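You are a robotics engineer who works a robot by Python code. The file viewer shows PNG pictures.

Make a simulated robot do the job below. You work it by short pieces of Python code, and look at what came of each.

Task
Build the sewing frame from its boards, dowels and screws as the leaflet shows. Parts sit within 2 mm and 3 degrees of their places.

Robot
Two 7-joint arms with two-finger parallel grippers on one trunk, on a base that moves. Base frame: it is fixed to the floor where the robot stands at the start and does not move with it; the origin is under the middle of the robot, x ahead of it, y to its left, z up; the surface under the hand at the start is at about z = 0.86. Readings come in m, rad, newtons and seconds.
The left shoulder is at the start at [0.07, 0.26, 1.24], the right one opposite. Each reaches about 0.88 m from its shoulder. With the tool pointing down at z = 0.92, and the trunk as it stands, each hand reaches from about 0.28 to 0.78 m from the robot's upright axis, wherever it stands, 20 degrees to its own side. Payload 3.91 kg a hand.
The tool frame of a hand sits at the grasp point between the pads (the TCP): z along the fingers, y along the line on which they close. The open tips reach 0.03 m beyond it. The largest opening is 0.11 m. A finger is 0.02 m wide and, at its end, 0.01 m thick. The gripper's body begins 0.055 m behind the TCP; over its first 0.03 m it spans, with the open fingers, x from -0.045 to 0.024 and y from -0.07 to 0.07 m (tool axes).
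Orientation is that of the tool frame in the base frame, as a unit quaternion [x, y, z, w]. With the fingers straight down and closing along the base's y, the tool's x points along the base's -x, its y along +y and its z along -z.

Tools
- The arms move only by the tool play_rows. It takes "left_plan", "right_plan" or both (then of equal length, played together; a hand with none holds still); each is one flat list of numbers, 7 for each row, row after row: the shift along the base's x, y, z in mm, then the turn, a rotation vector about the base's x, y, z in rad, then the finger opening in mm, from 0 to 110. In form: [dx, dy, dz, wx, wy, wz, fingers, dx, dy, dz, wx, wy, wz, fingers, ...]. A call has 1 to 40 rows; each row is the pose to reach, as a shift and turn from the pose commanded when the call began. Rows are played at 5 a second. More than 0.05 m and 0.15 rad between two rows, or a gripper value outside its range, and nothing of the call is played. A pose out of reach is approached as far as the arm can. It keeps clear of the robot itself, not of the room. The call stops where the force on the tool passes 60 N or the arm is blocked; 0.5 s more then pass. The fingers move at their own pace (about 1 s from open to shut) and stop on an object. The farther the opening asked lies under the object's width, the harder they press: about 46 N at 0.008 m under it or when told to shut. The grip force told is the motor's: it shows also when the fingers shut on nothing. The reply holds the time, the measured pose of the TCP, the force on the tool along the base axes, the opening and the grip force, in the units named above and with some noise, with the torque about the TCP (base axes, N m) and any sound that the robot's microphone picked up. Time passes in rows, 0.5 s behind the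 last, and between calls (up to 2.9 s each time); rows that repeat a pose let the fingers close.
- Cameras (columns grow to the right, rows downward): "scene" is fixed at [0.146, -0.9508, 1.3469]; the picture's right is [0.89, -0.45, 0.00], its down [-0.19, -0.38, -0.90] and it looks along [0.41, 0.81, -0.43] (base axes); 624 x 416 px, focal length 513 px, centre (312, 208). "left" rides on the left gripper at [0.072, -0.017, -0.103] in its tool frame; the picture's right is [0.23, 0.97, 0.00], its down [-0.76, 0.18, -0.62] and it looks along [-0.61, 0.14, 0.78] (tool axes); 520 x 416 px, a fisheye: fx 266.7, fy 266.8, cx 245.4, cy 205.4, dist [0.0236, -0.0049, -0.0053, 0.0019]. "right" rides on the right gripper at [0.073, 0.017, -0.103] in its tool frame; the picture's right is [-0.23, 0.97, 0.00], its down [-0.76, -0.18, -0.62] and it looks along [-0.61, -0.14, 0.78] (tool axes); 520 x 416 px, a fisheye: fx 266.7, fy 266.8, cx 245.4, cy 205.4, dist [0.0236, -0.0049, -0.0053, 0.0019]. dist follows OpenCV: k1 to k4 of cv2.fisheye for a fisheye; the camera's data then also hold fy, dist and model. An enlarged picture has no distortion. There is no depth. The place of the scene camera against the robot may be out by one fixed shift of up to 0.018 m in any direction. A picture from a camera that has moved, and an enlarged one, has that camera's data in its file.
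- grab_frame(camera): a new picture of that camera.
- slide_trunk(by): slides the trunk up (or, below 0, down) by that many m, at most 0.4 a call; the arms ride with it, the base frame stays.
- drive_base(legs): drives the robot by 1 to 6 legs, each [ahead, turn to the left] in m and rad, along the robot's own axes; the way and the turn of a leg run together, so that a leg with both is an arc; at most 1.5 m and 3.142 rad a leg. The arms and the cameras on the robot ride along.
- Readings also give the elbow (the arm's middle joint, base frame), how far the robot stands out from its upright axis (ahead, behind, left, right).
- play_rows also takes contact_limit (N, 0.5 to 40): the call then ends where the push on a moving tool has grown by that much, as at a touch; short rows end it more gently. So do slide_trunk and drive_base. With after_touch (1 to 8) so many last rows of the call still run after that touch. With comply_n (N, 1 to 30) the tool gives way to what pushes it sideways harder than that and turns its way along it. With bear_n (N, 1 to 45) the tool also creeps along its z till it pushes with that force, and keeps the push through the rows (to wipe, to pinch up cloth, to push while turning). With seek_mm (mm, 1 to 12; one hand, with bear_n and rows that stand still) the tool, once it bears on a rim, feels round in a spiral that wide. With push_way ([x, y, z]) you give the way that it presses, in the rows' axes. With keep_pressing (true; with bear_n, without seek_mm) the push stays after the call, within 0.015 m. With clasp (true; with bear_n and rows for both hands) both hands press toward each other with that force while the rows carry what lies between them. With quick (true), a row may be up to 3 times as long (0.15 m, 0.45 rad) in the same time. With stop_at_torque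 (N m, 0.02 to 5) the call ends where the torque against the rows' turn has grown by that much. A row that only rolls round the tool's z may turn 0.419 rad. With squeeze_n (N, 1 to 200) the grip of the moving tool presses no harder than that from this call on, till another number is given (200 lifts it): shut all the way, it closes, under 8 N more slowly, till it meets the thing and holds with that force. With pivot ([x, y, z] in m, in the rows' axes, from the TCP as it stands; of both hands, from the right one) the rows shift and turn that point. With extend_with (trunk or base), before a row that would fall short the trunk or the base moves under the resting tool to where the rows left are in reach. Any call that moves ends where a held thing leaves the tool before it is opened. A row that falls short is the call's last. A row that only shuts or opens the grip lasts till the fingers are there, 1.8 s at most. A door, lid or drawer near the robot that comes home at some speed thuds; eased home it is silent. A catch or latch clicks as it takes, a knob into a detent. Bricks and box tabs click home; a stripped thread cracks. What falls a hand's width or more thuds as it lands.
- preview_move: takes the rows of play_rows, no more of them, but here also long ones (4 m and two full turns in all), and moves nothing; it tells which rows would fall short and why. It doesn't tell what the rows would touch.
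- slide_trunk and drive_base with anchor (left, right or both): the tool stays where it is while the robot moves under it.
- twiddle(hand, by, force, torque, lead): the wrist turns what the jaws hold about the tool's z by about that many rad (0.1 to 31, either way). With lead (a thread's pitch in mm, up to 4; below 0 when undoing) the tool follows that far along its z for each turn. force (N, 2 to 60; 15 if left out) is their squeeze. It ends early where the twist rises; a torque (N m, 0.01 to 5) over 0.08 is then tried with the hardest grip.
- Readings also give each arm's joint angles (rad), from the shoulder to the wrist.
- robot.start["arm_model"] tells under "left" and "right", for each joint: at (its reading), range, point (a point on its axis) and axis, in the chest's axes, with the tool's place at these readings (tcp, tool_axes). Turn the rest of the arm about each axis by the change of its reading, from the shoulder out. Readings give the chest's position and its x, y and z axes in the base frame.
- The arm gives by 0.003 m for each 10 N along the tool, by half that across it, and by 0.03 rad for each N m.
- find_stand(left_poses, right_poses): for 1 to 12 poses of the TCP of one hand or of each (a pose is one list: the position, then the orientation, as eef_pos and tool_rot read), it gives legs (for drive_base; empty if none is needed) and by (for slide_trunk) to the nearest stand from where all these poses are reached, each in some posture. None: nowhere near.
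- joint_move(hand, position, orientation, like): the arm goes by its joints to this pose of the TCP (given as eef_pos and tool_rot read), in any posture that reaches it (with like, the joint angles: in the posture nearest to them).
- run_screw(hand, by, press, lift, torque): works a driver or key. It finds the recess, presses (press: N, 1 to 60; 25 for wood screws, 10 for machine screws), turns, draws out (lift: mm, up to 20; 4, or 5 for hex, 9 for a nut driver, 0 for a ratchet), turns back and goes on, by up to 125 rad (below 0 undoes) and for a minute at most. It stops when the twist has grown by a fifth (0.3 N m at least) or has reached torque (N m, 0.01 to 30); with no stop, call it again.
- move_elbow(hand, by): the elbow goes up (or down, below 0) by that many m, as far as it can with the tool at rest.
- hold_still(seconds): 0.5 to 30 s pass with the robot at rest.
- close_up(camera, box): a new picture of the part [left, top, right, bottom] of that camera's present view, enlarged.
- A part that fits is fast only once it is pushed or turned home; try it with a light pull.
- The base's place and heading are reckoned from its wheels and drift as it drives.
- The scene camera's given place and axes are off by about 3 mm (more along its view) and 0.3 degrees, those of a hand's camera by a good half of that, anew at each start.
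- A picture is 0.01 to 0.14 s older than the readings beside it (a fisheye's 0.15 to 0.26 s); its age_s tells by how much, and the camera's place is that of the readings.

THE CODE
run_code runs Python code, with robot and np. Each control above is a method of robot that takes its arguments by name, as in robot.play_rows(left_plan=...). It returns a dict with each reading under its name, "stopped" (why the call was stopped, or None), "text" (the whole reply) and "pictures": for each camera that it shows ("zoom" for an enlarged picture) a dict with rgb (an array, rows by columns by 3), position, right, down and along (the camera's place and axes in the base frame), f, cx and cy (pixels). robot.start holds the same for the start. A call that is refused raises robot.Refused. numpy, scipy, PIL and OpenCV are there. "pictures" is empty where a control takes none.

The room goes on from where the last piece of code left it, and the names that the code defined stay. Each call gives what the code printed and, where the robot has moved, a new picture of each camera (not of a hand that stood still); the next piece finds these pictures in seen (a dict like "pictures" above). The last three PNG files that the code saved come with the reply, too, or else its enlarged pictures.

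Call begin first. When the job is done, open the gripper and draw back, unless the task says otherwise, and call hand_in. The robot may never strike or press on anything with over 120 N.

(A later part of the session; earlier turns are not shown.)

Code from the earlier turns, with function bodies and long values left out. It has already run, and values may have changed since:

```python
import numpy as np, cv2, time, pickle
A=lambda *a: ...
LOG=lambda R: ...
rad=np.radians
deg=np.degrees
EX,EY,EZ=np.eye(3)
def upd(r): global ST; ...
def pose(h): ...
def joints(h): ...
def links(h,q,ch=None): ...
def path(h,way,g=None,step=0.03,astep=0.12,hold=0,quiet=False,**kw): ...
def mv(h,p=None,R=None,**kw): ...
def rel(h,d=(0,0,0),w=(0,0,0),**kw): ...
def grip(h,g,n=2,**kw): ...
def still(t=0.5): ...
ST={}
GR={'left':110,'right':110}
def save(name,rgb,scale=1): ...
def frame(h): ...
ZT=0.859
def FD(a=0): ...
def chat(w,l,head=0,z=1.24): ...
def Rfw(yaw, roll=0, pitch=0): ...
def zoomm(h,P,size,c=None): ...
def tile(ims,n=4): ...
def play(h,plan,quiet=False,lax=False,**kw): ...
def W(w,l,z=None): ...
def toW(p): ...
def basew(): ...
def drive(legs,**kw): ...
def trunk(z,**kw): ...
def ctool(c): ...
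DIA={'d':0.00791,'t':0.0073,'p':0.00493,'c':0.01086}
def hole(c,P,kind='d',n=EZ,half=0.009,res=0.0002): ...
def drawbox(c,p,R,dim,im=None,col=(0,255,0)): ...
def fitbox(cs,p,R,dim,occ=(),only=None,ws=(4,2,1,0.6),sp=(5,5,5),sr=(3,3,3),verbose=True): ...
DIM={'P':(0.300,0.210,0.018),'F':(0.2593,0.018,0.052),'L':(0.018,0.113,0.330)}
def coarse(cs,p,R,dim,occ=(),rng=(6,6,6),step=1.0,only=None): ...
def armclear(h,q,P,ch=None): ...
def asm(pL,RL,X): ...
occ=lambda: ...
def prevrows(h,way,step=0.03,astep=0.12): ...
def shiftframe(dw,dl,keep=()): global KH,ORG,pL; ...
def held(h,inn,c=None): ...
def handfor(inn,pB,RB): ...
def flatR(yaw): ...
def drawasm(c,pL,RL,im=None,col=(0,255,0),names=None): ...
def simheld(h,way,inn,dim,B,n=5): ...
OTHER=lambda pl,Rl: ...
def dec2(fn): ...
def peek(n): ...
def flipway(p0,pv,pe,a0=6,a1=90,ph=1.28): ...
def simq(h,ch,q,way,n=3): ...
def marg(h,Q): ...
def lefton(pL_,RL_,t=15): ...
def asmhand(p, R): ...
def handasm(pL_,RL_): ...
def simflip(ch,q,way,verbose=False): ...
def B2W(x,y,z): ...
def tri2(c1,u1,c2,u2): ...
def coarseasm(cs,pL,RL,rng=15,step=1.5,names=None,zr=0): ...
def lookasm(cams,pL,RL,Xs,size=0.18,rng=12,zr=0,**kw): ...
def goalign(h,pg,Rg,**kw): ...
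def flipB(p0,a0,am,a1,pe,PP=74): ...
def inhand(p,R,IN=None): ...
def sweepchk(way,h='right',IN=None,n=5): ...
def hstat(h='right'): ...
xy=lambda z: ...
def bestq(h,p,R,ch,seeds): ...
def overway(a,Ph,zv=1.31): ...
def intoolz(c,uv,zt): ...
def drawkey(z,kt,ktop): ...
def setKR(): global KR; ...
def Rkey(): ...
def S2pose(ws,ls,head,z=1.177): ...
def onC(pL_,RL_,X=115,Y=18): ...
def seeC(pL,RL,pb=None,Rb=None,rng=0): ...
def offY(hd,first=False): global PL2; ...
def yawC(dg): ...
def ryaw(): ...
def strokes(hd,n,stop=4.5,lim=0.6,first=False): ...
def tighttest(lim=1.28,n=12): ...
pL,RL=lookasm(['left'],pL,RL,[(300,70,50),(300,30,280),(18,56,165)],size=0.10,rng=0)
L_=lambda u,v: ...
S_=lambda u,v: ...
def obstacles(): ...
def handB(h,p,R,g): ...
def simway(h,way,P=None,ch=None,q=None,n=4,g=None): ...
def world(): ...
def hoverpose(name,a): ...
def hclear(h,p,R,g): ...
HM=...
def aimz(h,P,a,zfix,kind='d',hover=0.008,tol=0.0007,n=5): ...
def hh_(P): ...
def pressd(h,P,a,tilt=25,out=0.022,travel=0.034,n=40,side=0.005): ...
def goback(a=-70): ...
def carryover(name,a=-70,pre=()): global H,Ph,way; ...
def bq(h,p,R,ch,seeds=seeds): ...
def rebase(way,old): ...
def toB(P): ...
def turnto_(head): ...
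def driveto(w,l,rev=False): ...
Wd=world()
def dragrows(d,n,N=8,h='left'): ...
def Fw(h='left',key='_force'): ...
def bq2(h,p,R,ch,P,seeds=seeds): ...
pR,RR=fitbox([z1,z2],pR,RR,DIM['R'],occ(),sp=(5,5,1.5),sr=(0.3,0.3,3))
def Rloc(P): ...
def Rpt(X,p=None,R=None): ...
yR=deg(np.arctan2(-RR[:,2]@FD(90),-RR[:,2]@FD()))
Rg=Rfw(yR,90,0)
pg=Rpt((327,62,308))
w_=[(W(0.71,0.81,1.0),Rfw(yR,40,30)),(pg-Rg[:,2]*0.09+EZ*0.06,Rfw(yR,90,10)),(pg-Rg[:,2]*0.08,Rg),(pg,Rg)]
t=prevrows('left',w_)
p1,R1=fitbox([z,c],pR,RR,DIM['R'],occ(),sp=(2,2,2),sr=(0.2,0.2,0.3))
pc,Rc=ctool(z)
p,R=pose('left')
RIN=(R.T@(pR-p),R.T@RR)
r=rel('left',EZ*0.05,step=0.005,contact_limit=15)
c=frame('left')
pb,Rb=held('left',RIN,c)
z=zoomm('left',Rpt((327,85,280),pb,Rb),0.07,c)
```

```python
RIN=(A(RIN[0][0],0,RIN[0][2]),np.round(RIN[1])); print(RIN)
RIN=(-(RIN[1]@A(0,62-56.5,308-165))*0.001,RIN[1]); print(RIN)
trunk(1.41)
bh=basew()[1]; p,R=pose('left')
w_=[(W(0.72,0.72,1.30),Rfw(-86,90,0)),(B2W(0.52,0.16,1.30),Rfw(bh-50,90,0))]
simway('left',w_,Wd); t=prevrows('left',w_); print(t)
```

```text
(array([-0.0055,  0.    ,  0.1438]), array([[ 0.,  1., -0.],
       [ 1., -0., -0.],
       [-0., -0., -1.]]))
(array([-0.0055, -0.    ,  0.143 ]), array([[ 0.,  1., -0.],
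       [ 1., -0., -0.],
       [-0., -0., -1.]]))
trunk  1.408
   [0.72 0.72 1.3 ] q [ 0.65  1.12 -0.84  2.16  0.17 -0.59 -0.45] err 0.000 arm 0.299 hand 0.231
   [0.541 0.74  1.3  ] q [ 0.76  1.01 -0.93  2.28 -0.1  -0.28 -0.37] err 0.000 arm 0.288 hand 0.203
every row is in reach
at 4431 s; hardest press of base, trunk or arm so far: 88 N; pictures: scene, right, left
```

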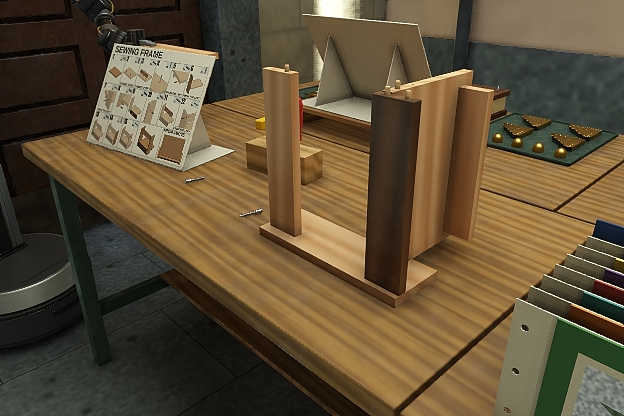

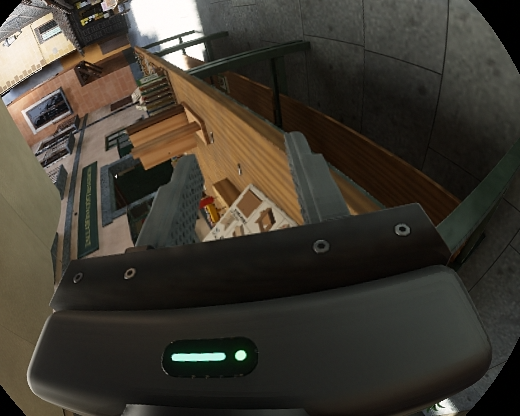

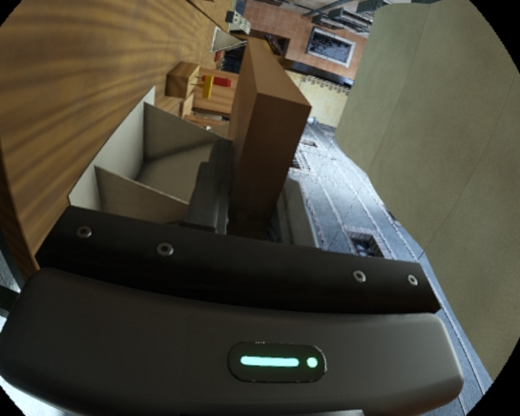

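```python
r=path('left',w_,step=0.02,astep=0.06); print(r['stopped'],joints('left').round(2),ST['stands out'],toB(A(ST['left_elbow'])).round(2),toB(A(ST['right_elbow'])).round(2))
(bw,bl),bh,zc=basew()
for hh in range(-70,-170,-15):
    ch=chat(bw,bl,hh,zc); print(hh,armclear('left',joints('left'),Wd,ch),'right max l',round(max(toW(x)[1] for x in links('right',joints('right'),ch))+0.07,2))
```

```text
None [ 0.76  1.   -0.93  2.28 -0.09 -0.3  -0.39] [0.55, 0.284, 0.642, 0.431] [0.24 0.57 1.26] [-0.03 -0.36  1.05]
-70 [0.564, 0.387, 0.331, 0.284] right max l 1.14
-85 [0.435, 0.266, 0.232, 0.201] right max l 1.23
-100 [0.287, 0.179, 0.183, 0.19] right max l 1.33
-115 [0.147, 0.135, 0.18, 0.235] right max l 1.41
-130 [0.072, 0.087, 0.264, 0.335] right max l 1.49
-145 [0.152, 0.167, 0.382, 0.452] right max l 1.55
-160 [0.291, 0.306, 0.505, 0.569] right max l 1.59
at 4436 s; hardest press of base, trunk or arm so far: 88 N; pictures: scene, left
```

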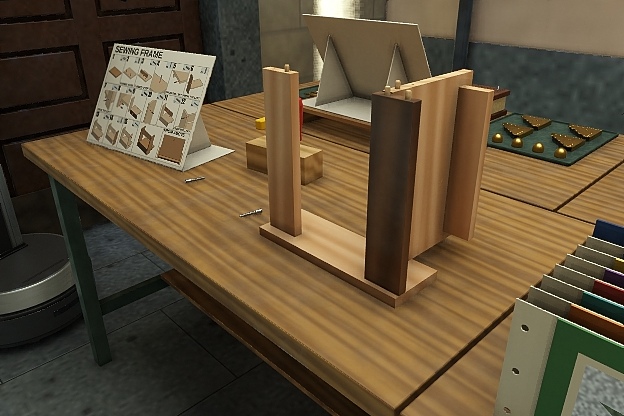

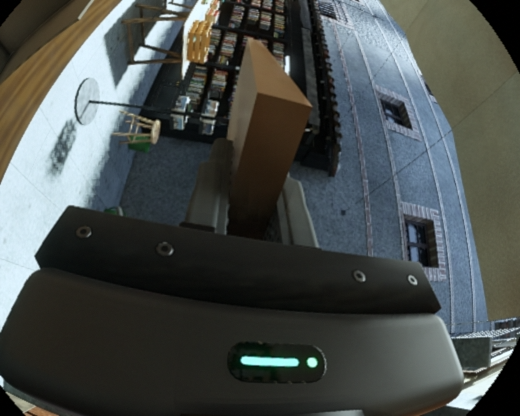

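```python
r=upd(robot.move_elbow(hand='left',by=0.06)); print(joints('left').round(2),toB(A(ST['left_elbow'])).round(2))
for hh in (-120,-130,-140): print(hh,armclear('left',joints('left'),Wd,chat(bw,bl,hh,zc)))
drive([(0,rad(-158-basew()[1]))],contact_limit=10)
drive([(0.72,0)],contact_limit=10); print(ST['left_finger_gap'],Fw())
```

```text
[ 1.1   1.07 -1.43  2.28  0.18 -0.3  -0.37] [0.26 0.58 1.32]
-120 [0.148, 0.147, 0.201, 0.264]
-130 [0.126, 0.141, 0.264, 0.335]
-140 [0.164, 0.179, 0.341, 0.413]
drive  (array([0.207 , 1.1768]), -159.01, 1.4099)
drive  (array([-0.4546,  0.9225]), -159.98, 1.4098)
0.018 [ 0.4 -0.2 -4.7]
at 4465 s; hardest press of base, trunk or arm so far: 88 N; pictures: scene, right, left
```

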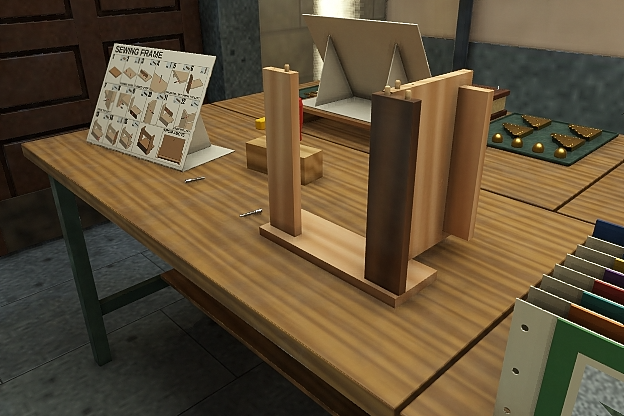

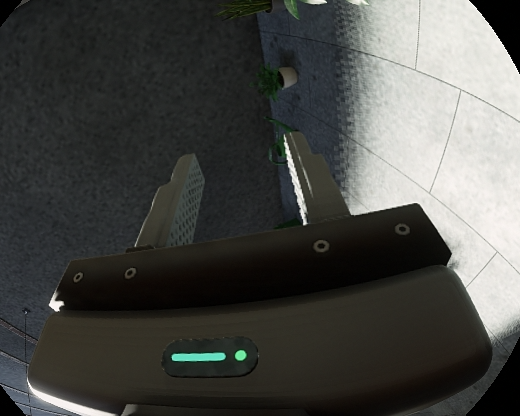

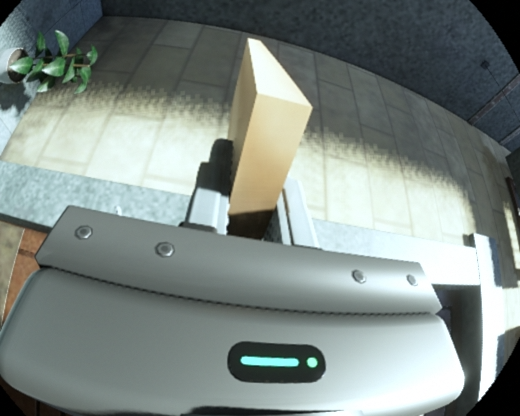

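```python
bh=basew()[1]
w_=[(B2W(0.42,-0.24,1.05),Rfw(bh+10,-90,10))]; t=prevrows('right',w_); print(t)
if t.startswith('every'): path('right',w_)
print(ST['stands out'])
driveto(-0.47,0.0); turnto_(-25); print(ST['left_finger_gap'],Fw())
```

```text
every row is in reach
[0.55, 0.284, 0.645, 0.463]
drive  (array([-0.4645,  0.0032]), -90.14, 1.4101)
drive  (array([-0.4607,  0.0028]), -24.42, 1.4096)
0.018 [ 0.  -0.9 -4.5]
at 4477 s; hardest press of base, trunk or arm so far: 88 N; pictures: scene, right, left
```

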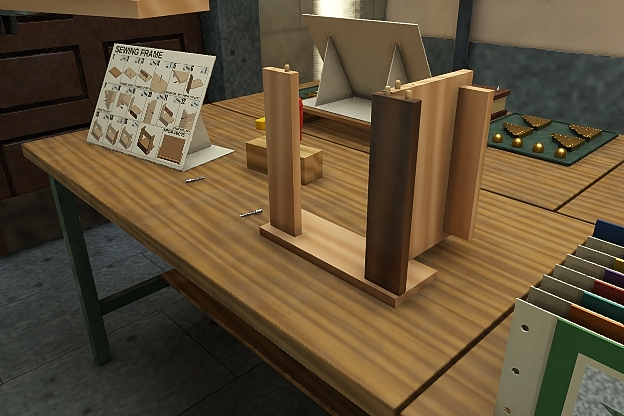

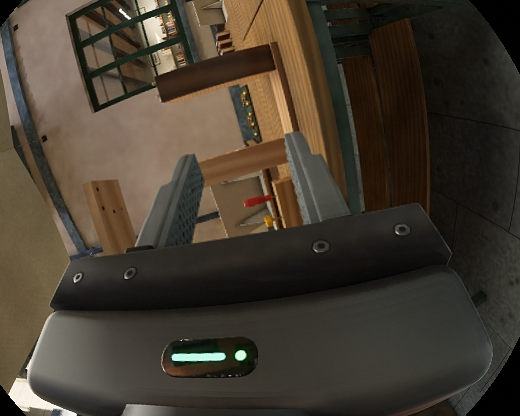

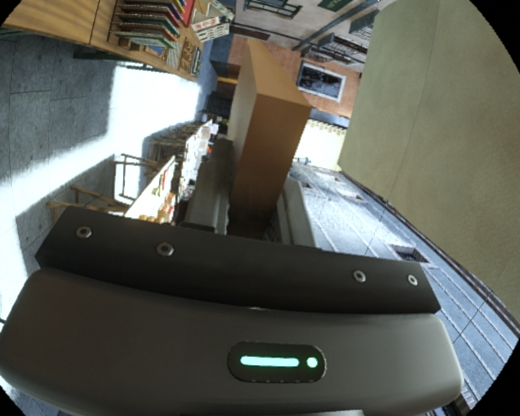

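```python
bh=basew()[1]
w_=[(B2W(0.52,-0.17,1.12),Rfw(bh+38,-90,-20))]; simway('right',w_,Wd); t=prevrows('right',w_); print(t)
if t.startswith('every'):
    path('right',w_,g=100); still(0.8); cr=frame('right'); cl=frame('left'); pb,Rb=held('left',RIN,cl)
    save('a.png',drawbox(cr,pb,Rb,DIM['R']),2)
```

```text
[-0.058 -0.367  1.12 ] q [ 0.01  0.46 -0.42  1.83 -0.04  0.33 -1.12] err 0.000 arm 0.540 hand 0.424
every row is in reach
at 4480 s; hardest press of base, trunk or arm so far: 88 N; pictures: scene, right, a.png
```

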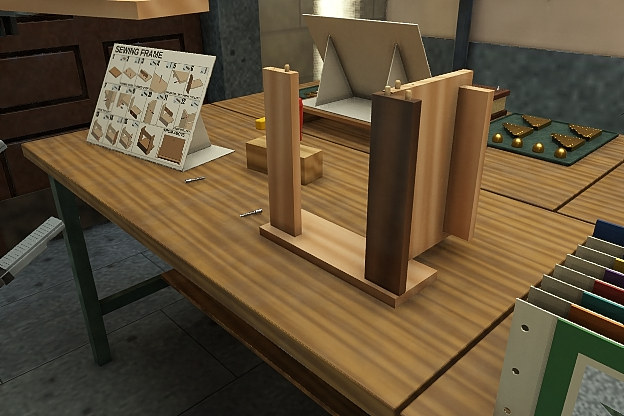

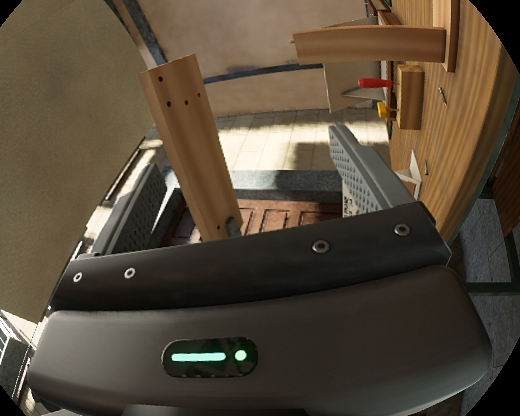

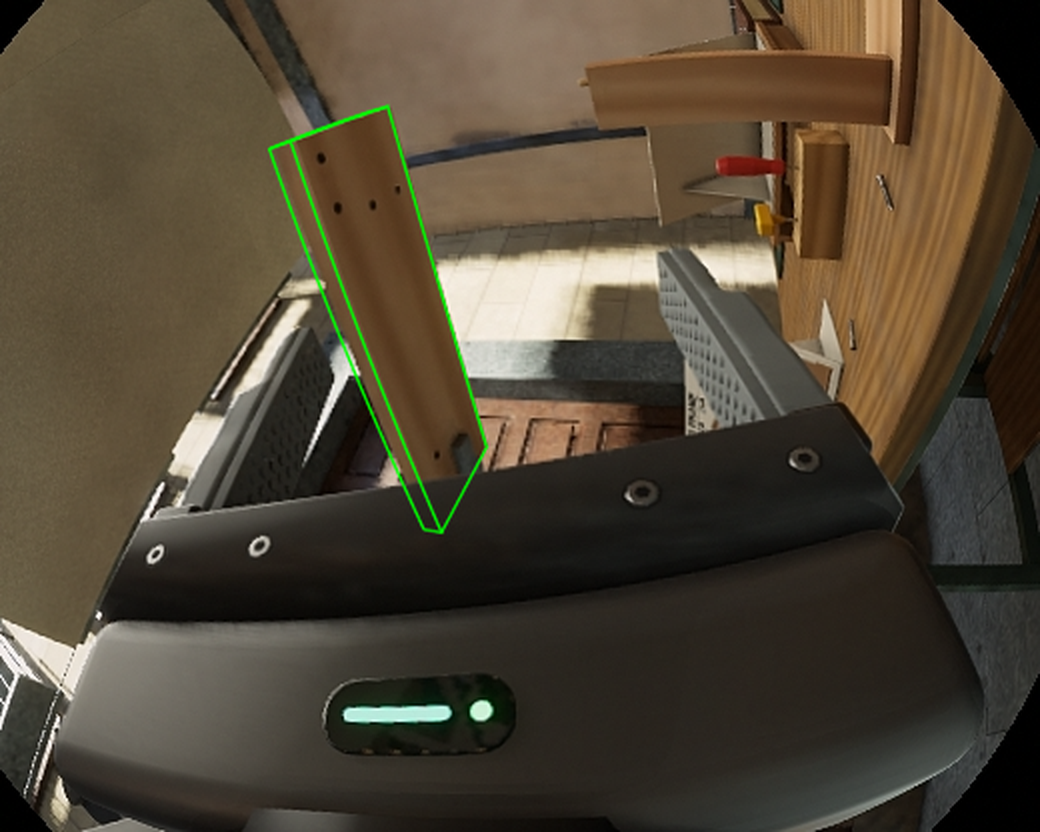

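```python
mv('right',B2W(0.50,-0.15,1.12),Rfw(bh+47,-90,-22)); still(0.8); cr=frame('right'); cl=frame('left'); pb,Rb=held('left',RIN,cl)
z1=zoomm('right',Rpt((318,56,45),pb,Rb),0.07,cr); z2=zoomm('right',Rpt((318,50,280),pb,Rb),0.08,cr)
o=occ()
p1=coarse([z1,z2],pb,Rb,DIM['R'],o,rng=(5,5,5)); p1,R1=fitbox([z1,z2],p1,Rb,DIM['R'],o,sp=(3,3,3),sr=(1,1,1))
HR={}
for k,z,kind in (('D1',z1,'d'),('D2',z1,'d'),('P',z1,'d'),('Ps',z1,'t' if 't' in DIA else 'p'),('C',z2,'d'),('Cs',z2,'t' if 't' in DIA else 'p')):
    f=hole(z,Rpt(HM[k],p1,R1),kind,n=-R1[:,0],half=0.005)
    if f: HR[k]=R1.T@(f['p']-p1)*1000+A(327,56.5,165); print(k,HR[k].round(2),HM[k],round(f['r']*2000,2),round(f['score'],2))
print(DIA)
save('a.png',tile([drawbox(z1,p1,R1,DIM['R']),drawbox(z2,p1,R1,DIM['R'])],2),1.4)
pc,Rc=ctool(cl); print((Rc.T@(p1-pc)*1000).round(1),RIN[0]*1000,deg(LOG(Rb.T@R1)).round(2))
```

```text
coarse [4. 1. 2.] 4.29
  fit shift [-1.5 -0.3 -0.8] turn [ 0.24 -0.4   0.11] 0-1-1:7/8 0-1+1:7/7 1-1-1:37/37 1+1-1:19/20 2-1-1:75/75 2-1+1:69/69 2+1-1:61/68
D1 [318.    17.05  15.98] (318, 17.7, 15.7) 7.9 1.0
D2 [318.    17.04  49.97] (318, 17.6, 49.7) 7.88 1.0
P [318.    54.42  61.  ] (318, 54.9, 61.0) 7.87 1.0
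Ps [318.    90.76  61.06] (318, 90.9, 61) 7.33 1.0
C [318.    29.14 267.9 ] (318, 29.55, 267.8) 7.82 1.0
Cs [318.    29.12 301.9 ] (318, 29.06, 302) 7.27 1.0
{'d': 0.00791, 't': 0.0073, 'p': 0.00493, 'c': 0.01086}
[ -2.9   1.2 143. ] [ -5.5  -0.  143. ] [ 0.11  0.12 -0.45]
at 4481 s; hardest press of base, trunk or arm so far: 88 N; pictures: scene, right, a.png
```

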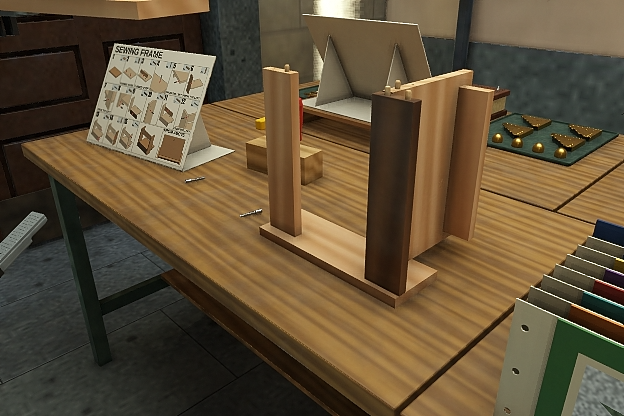

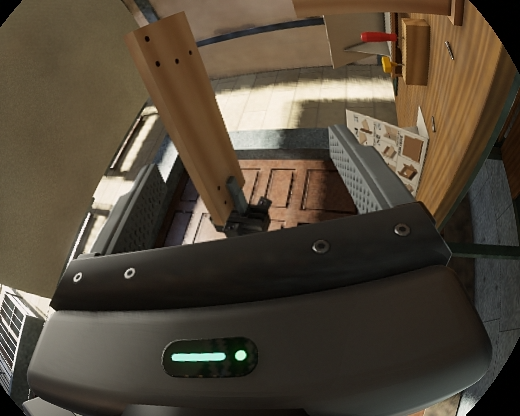

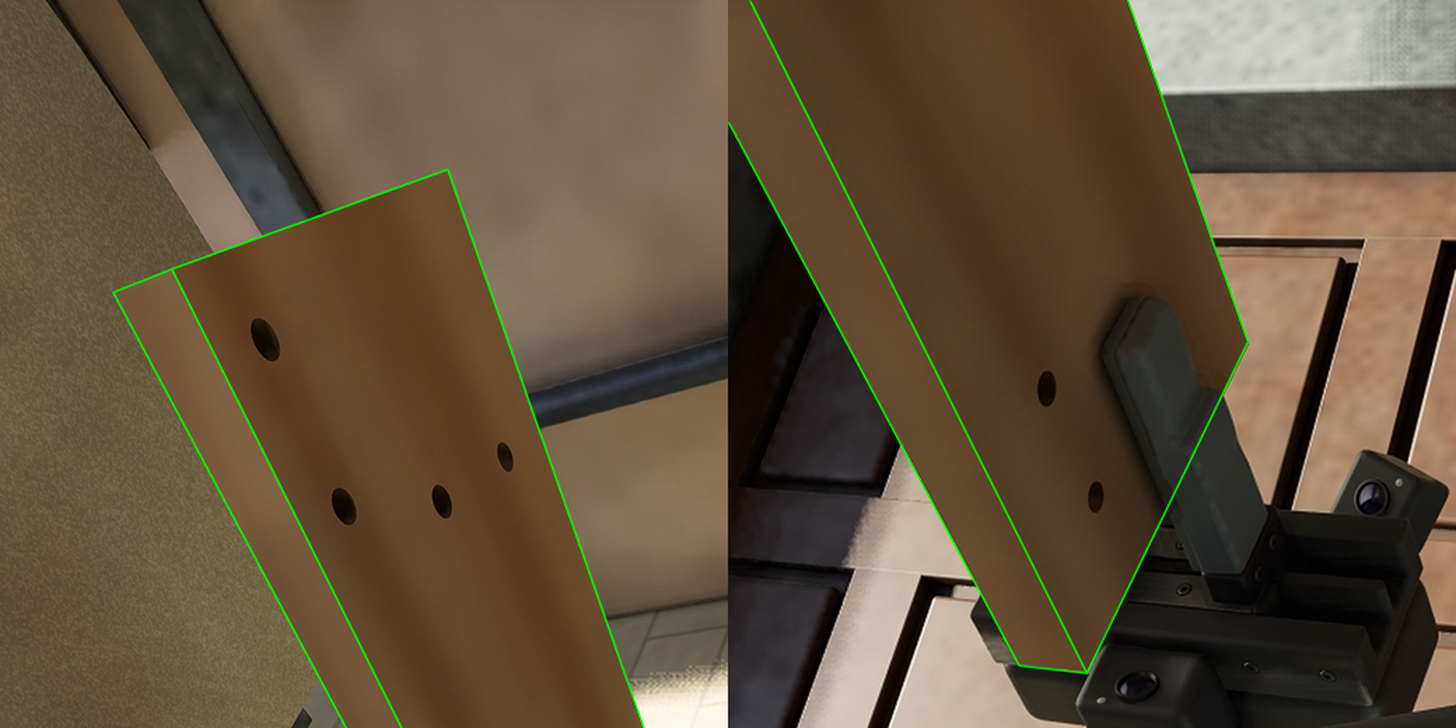

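```python
RIN=(Rc.T@((p1+pb)/2-pc),Rc.T@R1); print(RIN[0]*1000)
peek('lookasm'); peek('drawasm')
w_=[(B2W(0.42,-0.22,1.08),Rfw(bh-12,-90,5))]; t=prevrows('right',w_); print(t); assert t.startswith('every')
path('right',w_,g=100); still(0.8); cr=frame('right'); save('a.png',drawasm(cr,pL,RL),2)
```

```text
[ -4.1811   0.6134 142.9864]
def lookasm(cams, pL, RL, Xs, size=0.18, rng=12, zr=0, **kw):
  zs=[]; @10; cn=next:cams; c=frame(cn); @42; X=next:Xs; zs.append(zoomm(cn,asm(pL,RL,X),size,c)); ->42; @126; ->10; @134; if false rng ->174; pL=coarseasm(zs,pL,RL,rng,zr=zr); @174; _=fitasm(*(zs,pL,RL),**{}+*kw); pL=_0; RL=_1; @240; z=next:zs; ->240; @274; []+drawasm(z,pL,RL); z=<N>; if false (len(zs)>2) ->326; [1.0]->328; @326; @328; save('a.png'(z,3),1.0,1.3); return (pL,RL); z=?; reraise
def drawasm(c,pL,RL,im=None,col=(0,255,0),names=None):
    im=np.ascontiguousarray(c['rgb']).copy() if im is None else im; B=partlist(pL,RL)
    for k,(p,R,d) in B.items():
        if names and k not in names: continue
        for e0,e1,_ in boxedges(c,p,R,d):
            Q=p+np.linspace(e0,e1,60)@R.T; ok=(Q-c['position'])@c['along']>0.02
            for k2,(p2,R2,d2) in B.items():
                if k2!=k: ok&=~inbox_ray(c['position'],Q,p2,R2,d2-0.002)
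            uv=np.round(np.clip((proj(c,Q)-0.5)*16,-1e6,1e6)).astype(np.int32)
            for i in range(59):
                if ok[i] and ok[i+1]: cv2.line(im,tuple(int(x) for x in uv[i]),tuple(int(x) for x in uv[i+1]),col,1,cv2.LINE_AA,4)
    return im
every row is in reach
at 4485 s; hardest press of base, trunk or arm so far: 88 N; pictures: scene, right, a.png
```

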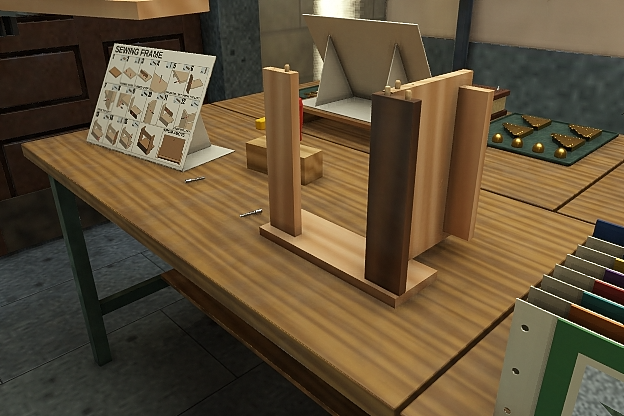

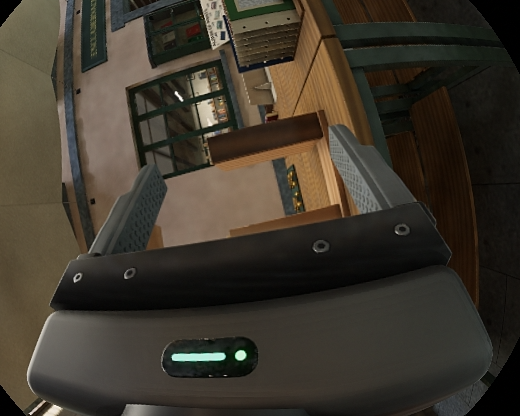

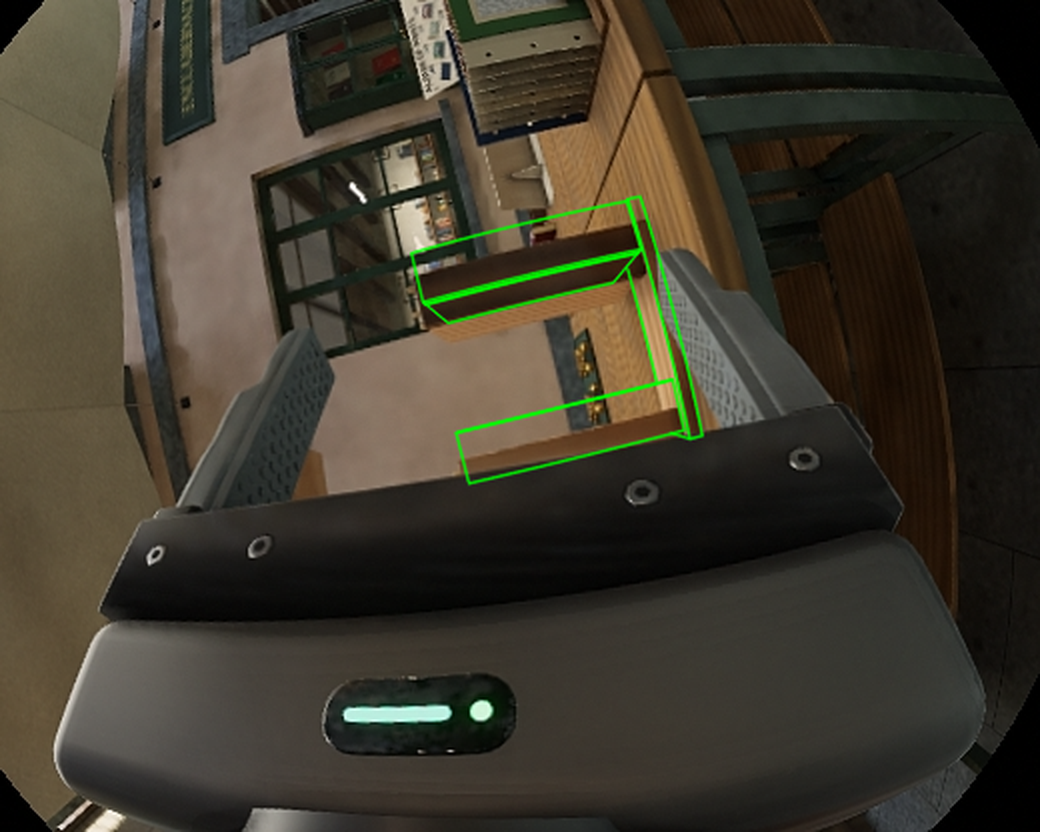

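```python
mv('right',B2W(0.42,-0.2,1.08),Rfw(bh+3,-90,5)); still(0.8)
pL0,RL0=pL.copy(),RL.copy()
p2,R2=lookasm(['right'],pL+FD(90)*0.035,RL,[(168,40,165)],size=0.22,rng=20)
print(toW(pL0).round(4),toW(p2).round(4),deg(LOG(R2@RL0.T)).round(2))
```

```text
coarse [-10.2   4.3   0. ]
  asm shift [-3.1 -0.3  2.4] turn [ 0.   -0.07  0.28] C:233/332 D:227/332 L:185/215 P:240/320 | L [ 0.4317 -0.3814  0.8688] X [0.001 0.003 1.   ] Y [ 1.     0.003 -0.001]
[ 0.445  -0.4203  0.8664] [ 0.4317 -0.3814  0.8688] [ 0.02 -0.06  0.28]
at 4487 s; hardest press of base, trunk or arm so far: 88 N; pictures: scene, right, a.png
```

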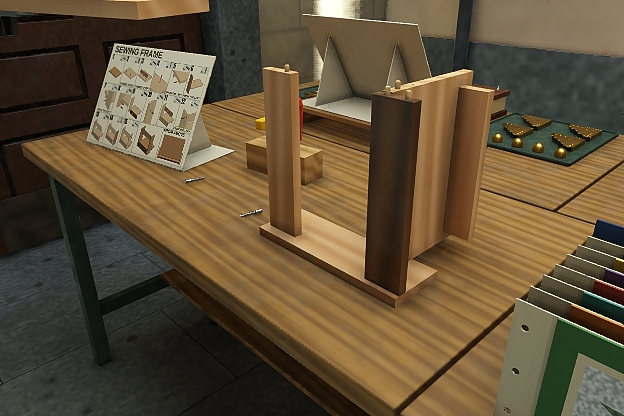

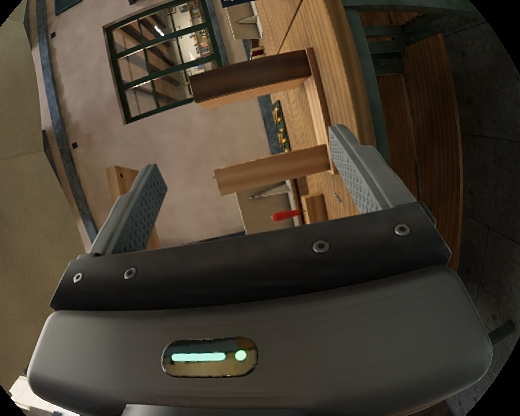

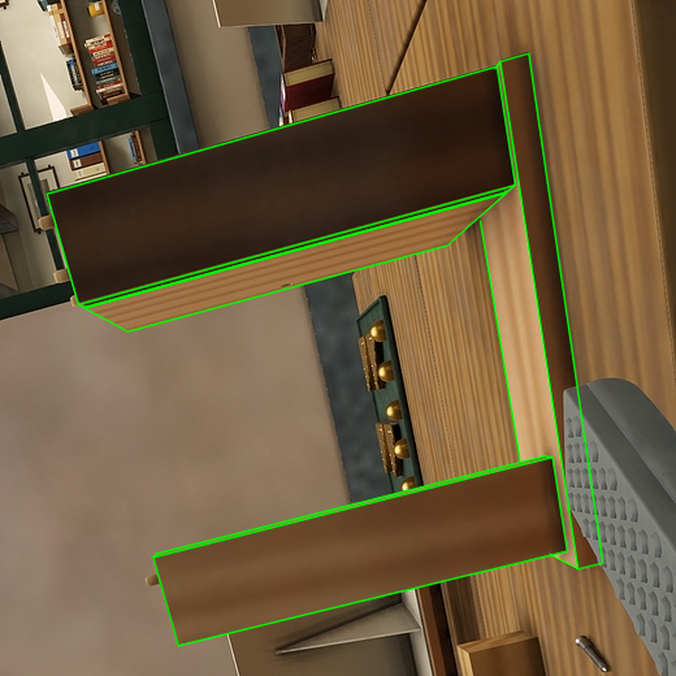

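```python
d=p2-pL0; shiftframe(d@FD(),d@FD(90)); pL,RL=p2,R2; Wd=world(); print(basew(),toW(pL).round(4))
w_=[(B2W(0.36,-0.22,1.05),Rfw(bh+20,-90,5))]; t=prevrows('right',w_); print(t); assert t.startswith('every'); path('right',w_,g=100)
(w0,l0),h0,_=basew(); dd=A(-0.088-w0,-0.21-l0); print(deg(np.arctan2(dd[1],dd[0])),np.linalg.norm(dd))
driveto(-0.088,-0.21); 
if abs(basew()[1]+23)>2.5: turnto_(-23)
print(toW(pose('left')[0]).round(3),toW(pose('right')[0]).round(3))
```

```text
(array([-0.4474, -0.0361]), -24.42, 1.4101) [ 0.445  -0.4203  0.8688]
every row is in reach
-25.826827084254244 0.39917126650098445
drive  (array([-0.0848, -0.2087]), -25.68, 1.4097)
drive  (array([-0.088 , -0.2079]), -22.81, 1.4103)
[ 0.456 -0.266  1.295] [ 0.161 -0.55   1.052]
at 4492 s; hardest press of base, trunk or arm so far: 88 N; pictures: scene, right, left
```

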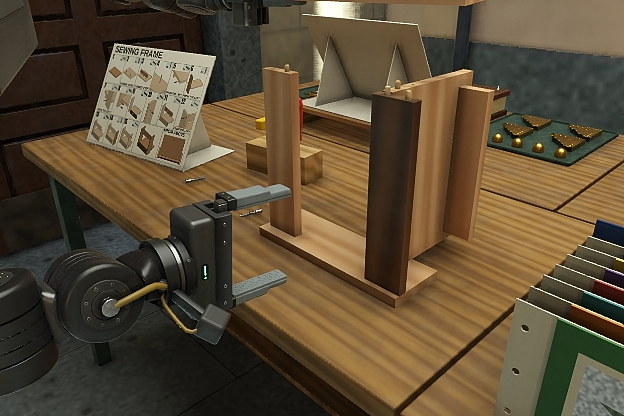

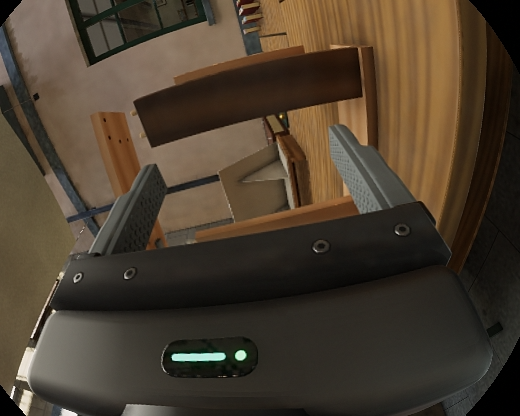

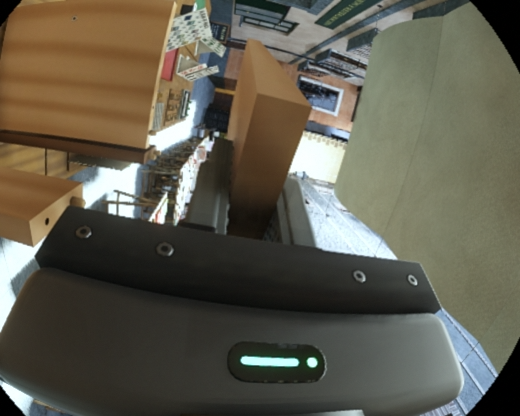

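```python
Rv=Rfw(13,-90,-3); pv=W(0.17,-0.62,1.12)-Rv@A(0.073,0.017,-0.103); print(toW(pv))
simway('right',[(pv,Rv)],Wd,g=100); t=prevrows('right',[(pv,Rv)]); print(t); assert t.startswith('every')
mv('right',pv,Rv,g=100); still(0.8)
pL,RL=lookasm(['right'],pL,RL,[(250,40,60),(200,30,250)],size=0.13,rng=12)
pLl,RLl=lookasm(['left'],pL,RL,[(250,100,60),(280,30,285)],size=0.12,rng=6)
print(toW(pL).round(4),toW(pLl).round(4))
```

```text
[ 0.2529 -0.5259  1.1424]
   [ 0.253 -0.526  1.142] q [-0.19  0.58 -0.42  2.28 -0.02 -0.19 -1.13] err 0.000 arm 0.226 hand 0.110
every row is in reach
  coarse [-5.3  3.2  0. ]
  asm shift [1.2 2.  1.9] turn [ 0.29 -0.18  0.52] C:252/271 D:205/210 F:68/83 L:76/76 | L [ 0.4409 -0.4151  0.8707] X [-0.002 -0.002  1.   ] Y [1.    0.012 0.002]
  coarse [-3.4  4.2  0. ]
  asm shift [-0.6 -4.6 -1.8] turn [-0.54  0.19 -0.62] C:57/75 D:305/501 L:19/34 P:487/583 | L [ 0.4369 -0.4155  0.8689] X [0.001 0.008 1.   ] Y [ 1.     0.002 -0.001]
[ 0.4409 -0.4151  0.8707] [ 0.4369 -0.4155  0.8689]
at 4496 s; hardest press of base, trunk or arm so far: 88 N; pictures: scene, right, a.png
```

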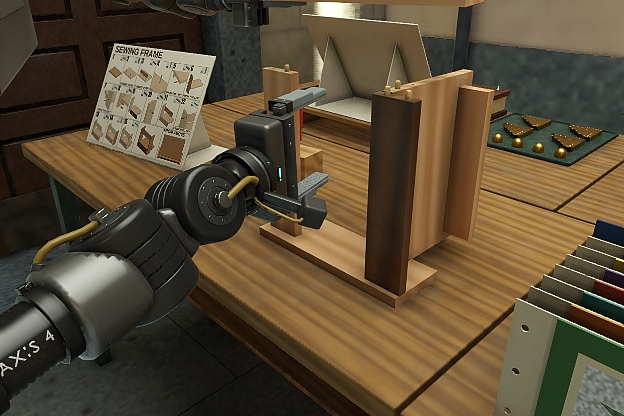

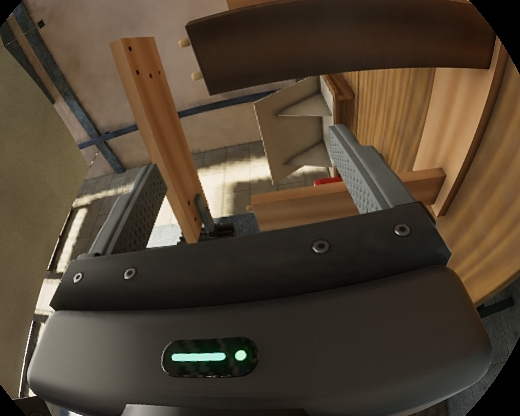

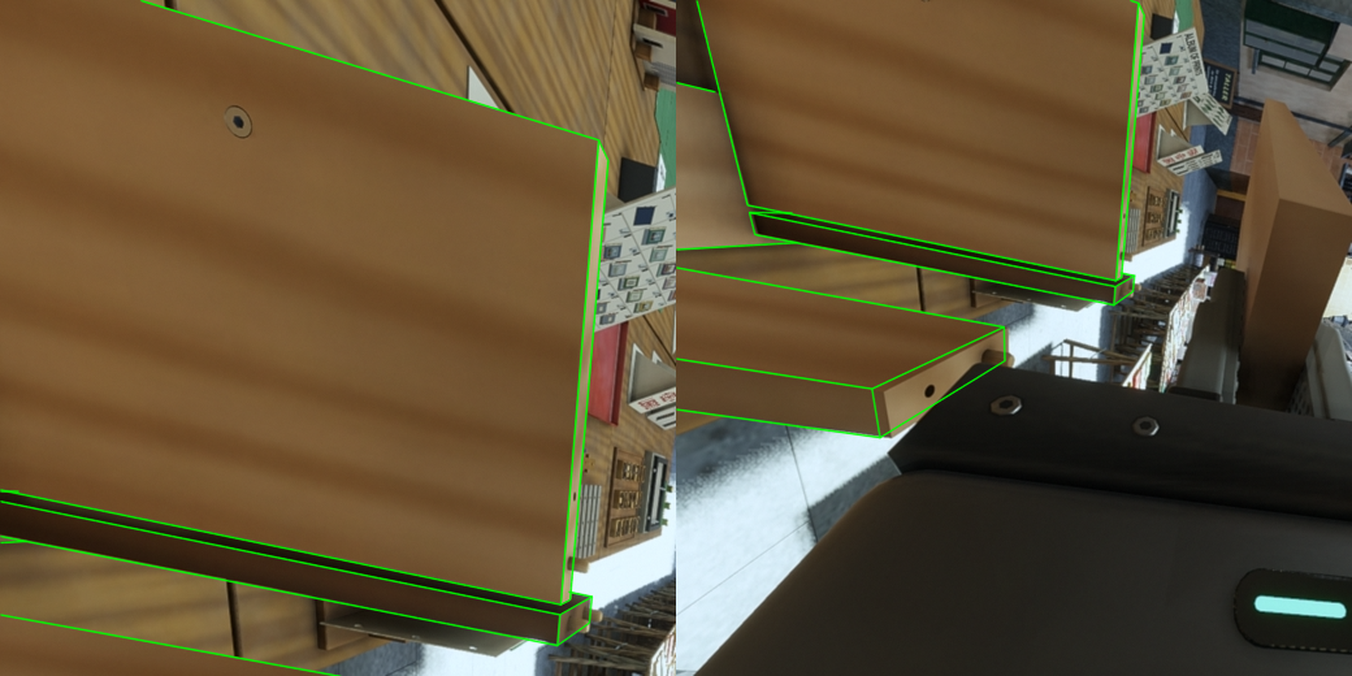

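```python
RLu=flatR(deg(np.arctan2(RLl[:,1]@FD(90),RLl[:,1]@FD()))+0.3)
tgt=asm(pLl,RLl,(327+30,57,165)); ph,Rh=handfor(RIN,tgt,RLu)
w_=[(ph+EZ*0.05,Rh),(ph,Rh)]; simway('left',w_,Wd); t=prevrows('left',w_); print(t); assert t.startswith('every')
path('left',w_[:1],step=0.015,astep=0.05); r=path('left',w_[1:],step=0.008,contact_limit=4,hold=1); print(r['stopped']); still(0.8)
cr=frame('right'); cl=frame('left'); pb,Rb=held('left',RIN,cl)
save('a.png',drawbox(cr,pb,Rb,DIM['R'],drawasm(cr,pL,RL)),2); save('b.png',drawbox(cl,pb,Rb,DIM['R'],drawasm(cl,pLl,RLl)),2)
peek('fitasm'); peek('partlist')
```

```text
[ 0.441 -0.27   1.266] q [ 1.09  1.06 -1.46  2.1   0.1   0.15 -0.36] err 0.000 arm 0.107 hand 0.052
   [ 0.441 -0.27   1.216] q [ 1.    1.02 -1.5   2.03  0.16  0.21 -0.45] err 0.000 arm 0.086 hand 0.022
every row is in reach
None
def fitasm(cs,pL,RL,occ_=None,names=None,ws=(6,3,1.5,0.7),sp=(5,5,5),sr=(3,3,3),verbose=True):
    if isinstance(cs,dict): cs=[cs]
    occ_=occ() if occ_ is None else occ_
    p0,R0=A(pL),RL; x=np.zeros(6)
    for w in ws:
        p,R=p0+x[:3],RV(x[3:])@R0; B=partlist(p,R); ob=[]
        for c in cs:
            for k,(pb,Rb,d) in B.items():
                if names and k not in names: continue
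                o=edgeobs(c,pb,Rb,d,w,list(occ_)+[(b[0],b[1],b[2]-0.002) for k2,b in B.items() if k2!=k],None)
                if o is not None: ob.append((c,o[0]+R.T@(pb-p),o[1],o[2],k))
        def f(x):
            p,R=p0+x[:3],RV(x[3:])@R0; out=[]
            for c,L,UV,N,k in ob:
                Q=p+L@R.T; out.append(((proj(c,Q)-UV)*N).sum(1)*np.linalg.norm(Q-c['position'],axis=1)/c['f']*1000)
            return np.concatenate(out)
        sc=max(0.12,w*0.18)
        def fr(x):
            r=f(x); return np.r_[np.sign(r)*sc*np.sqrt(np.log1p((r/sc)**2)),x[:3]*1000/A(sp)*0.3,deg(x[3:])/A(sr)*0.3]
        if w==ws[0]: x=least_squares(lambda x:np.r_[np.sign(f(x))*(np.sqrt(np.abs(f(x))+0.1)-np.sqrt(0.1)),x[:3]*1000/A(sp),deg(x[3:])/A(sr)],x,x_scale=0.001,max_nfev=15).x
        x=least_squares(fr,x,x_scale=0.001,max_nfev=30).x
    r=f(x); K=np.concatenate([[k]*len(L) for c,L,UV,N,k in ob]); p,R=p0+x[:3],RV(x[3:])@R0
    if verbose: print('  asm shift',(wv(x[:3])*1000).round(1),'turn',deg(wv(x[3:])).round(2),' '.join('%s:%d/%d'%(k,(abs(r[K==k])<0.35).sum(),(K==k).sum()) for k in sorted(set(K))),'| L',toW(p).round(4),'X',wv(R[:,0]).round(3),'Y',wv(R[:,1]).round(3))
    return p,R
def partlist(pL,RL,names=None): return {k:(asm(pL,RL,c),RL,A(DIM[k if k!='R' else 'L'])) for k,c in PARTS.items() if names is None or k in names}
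at 4501 s; hardest press of base, trunk or arm so far: 88 N; pictures: scene, left, a.png, b.png
```

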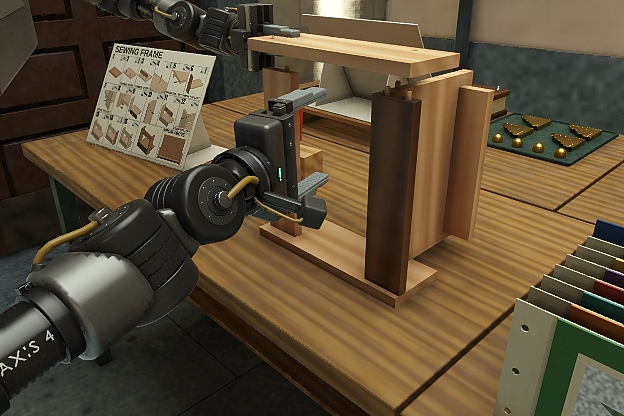

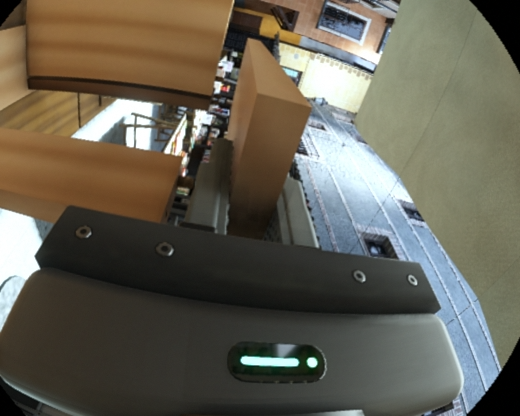

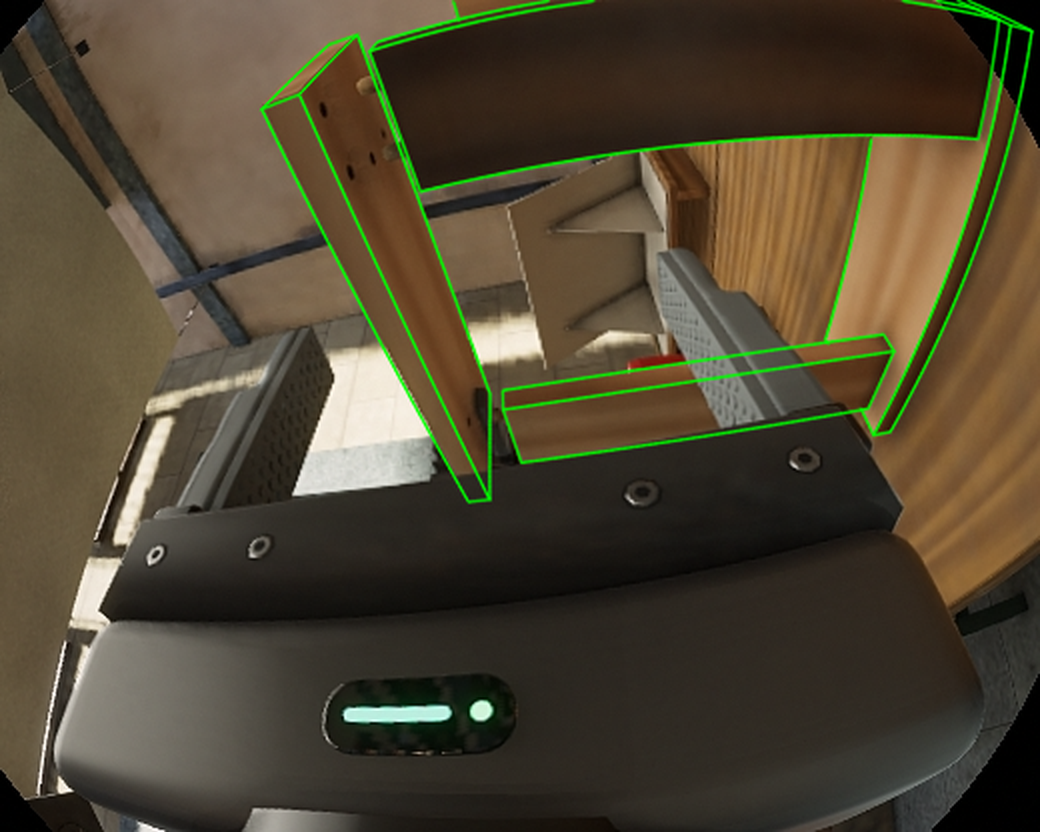

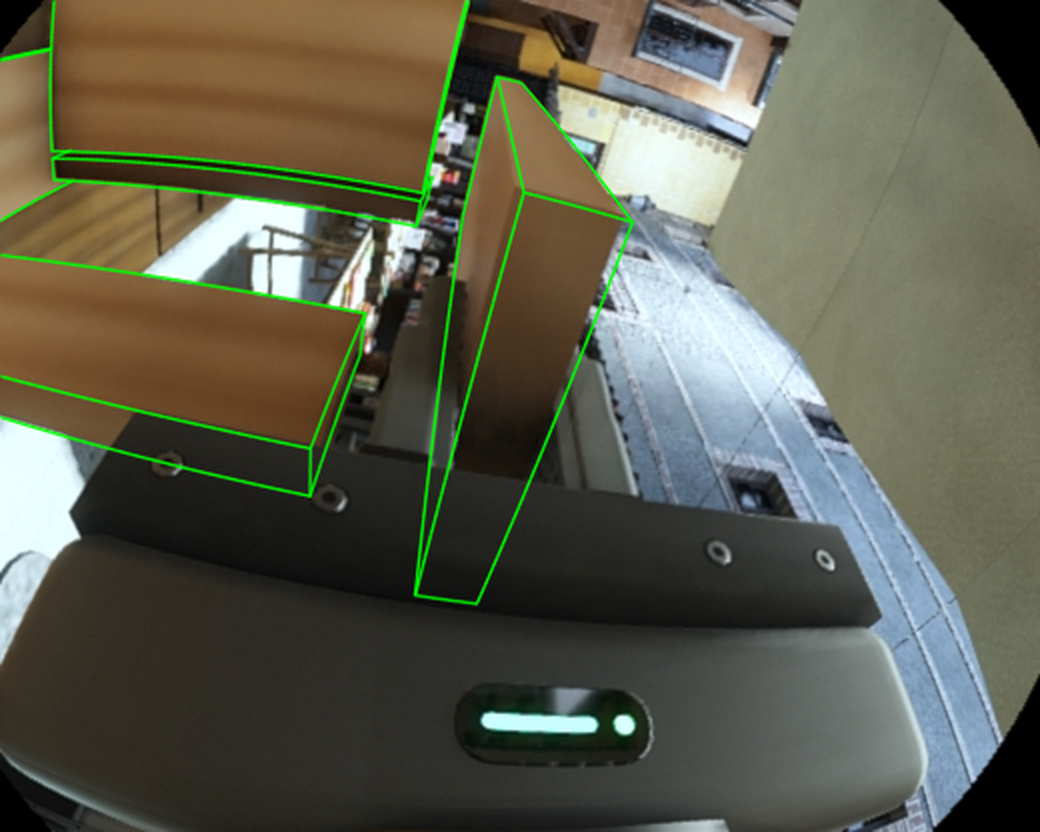

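```python
def recam(c,pl,Rl):
    M=RL@Rl.T; d=dict(c); d['position']=pL+M@(A(c['position'])-pl)
    for k in ('right','down','along'): d[k]=M@A(c[k])
    return d
cs=frame('scene'); save('a.png',drawasm(cs,pL,RL),1.5)
SE={'right':(pL,RL),'left':(pLl,RLl)}
ps=pL0-FD()*(-0.030)-FD(90)*(-0.013)   # before the frame shifts
z=zoomm('scene',asm(ps,RL0,(200,80,150)),0.24,cs); save('b.png',drawasm(z,ps,RL0),1.5)
```

```text
at 4501 s; hardest press of base, trunk or arm so far: 88 N; pictures: a.png, b.png
```

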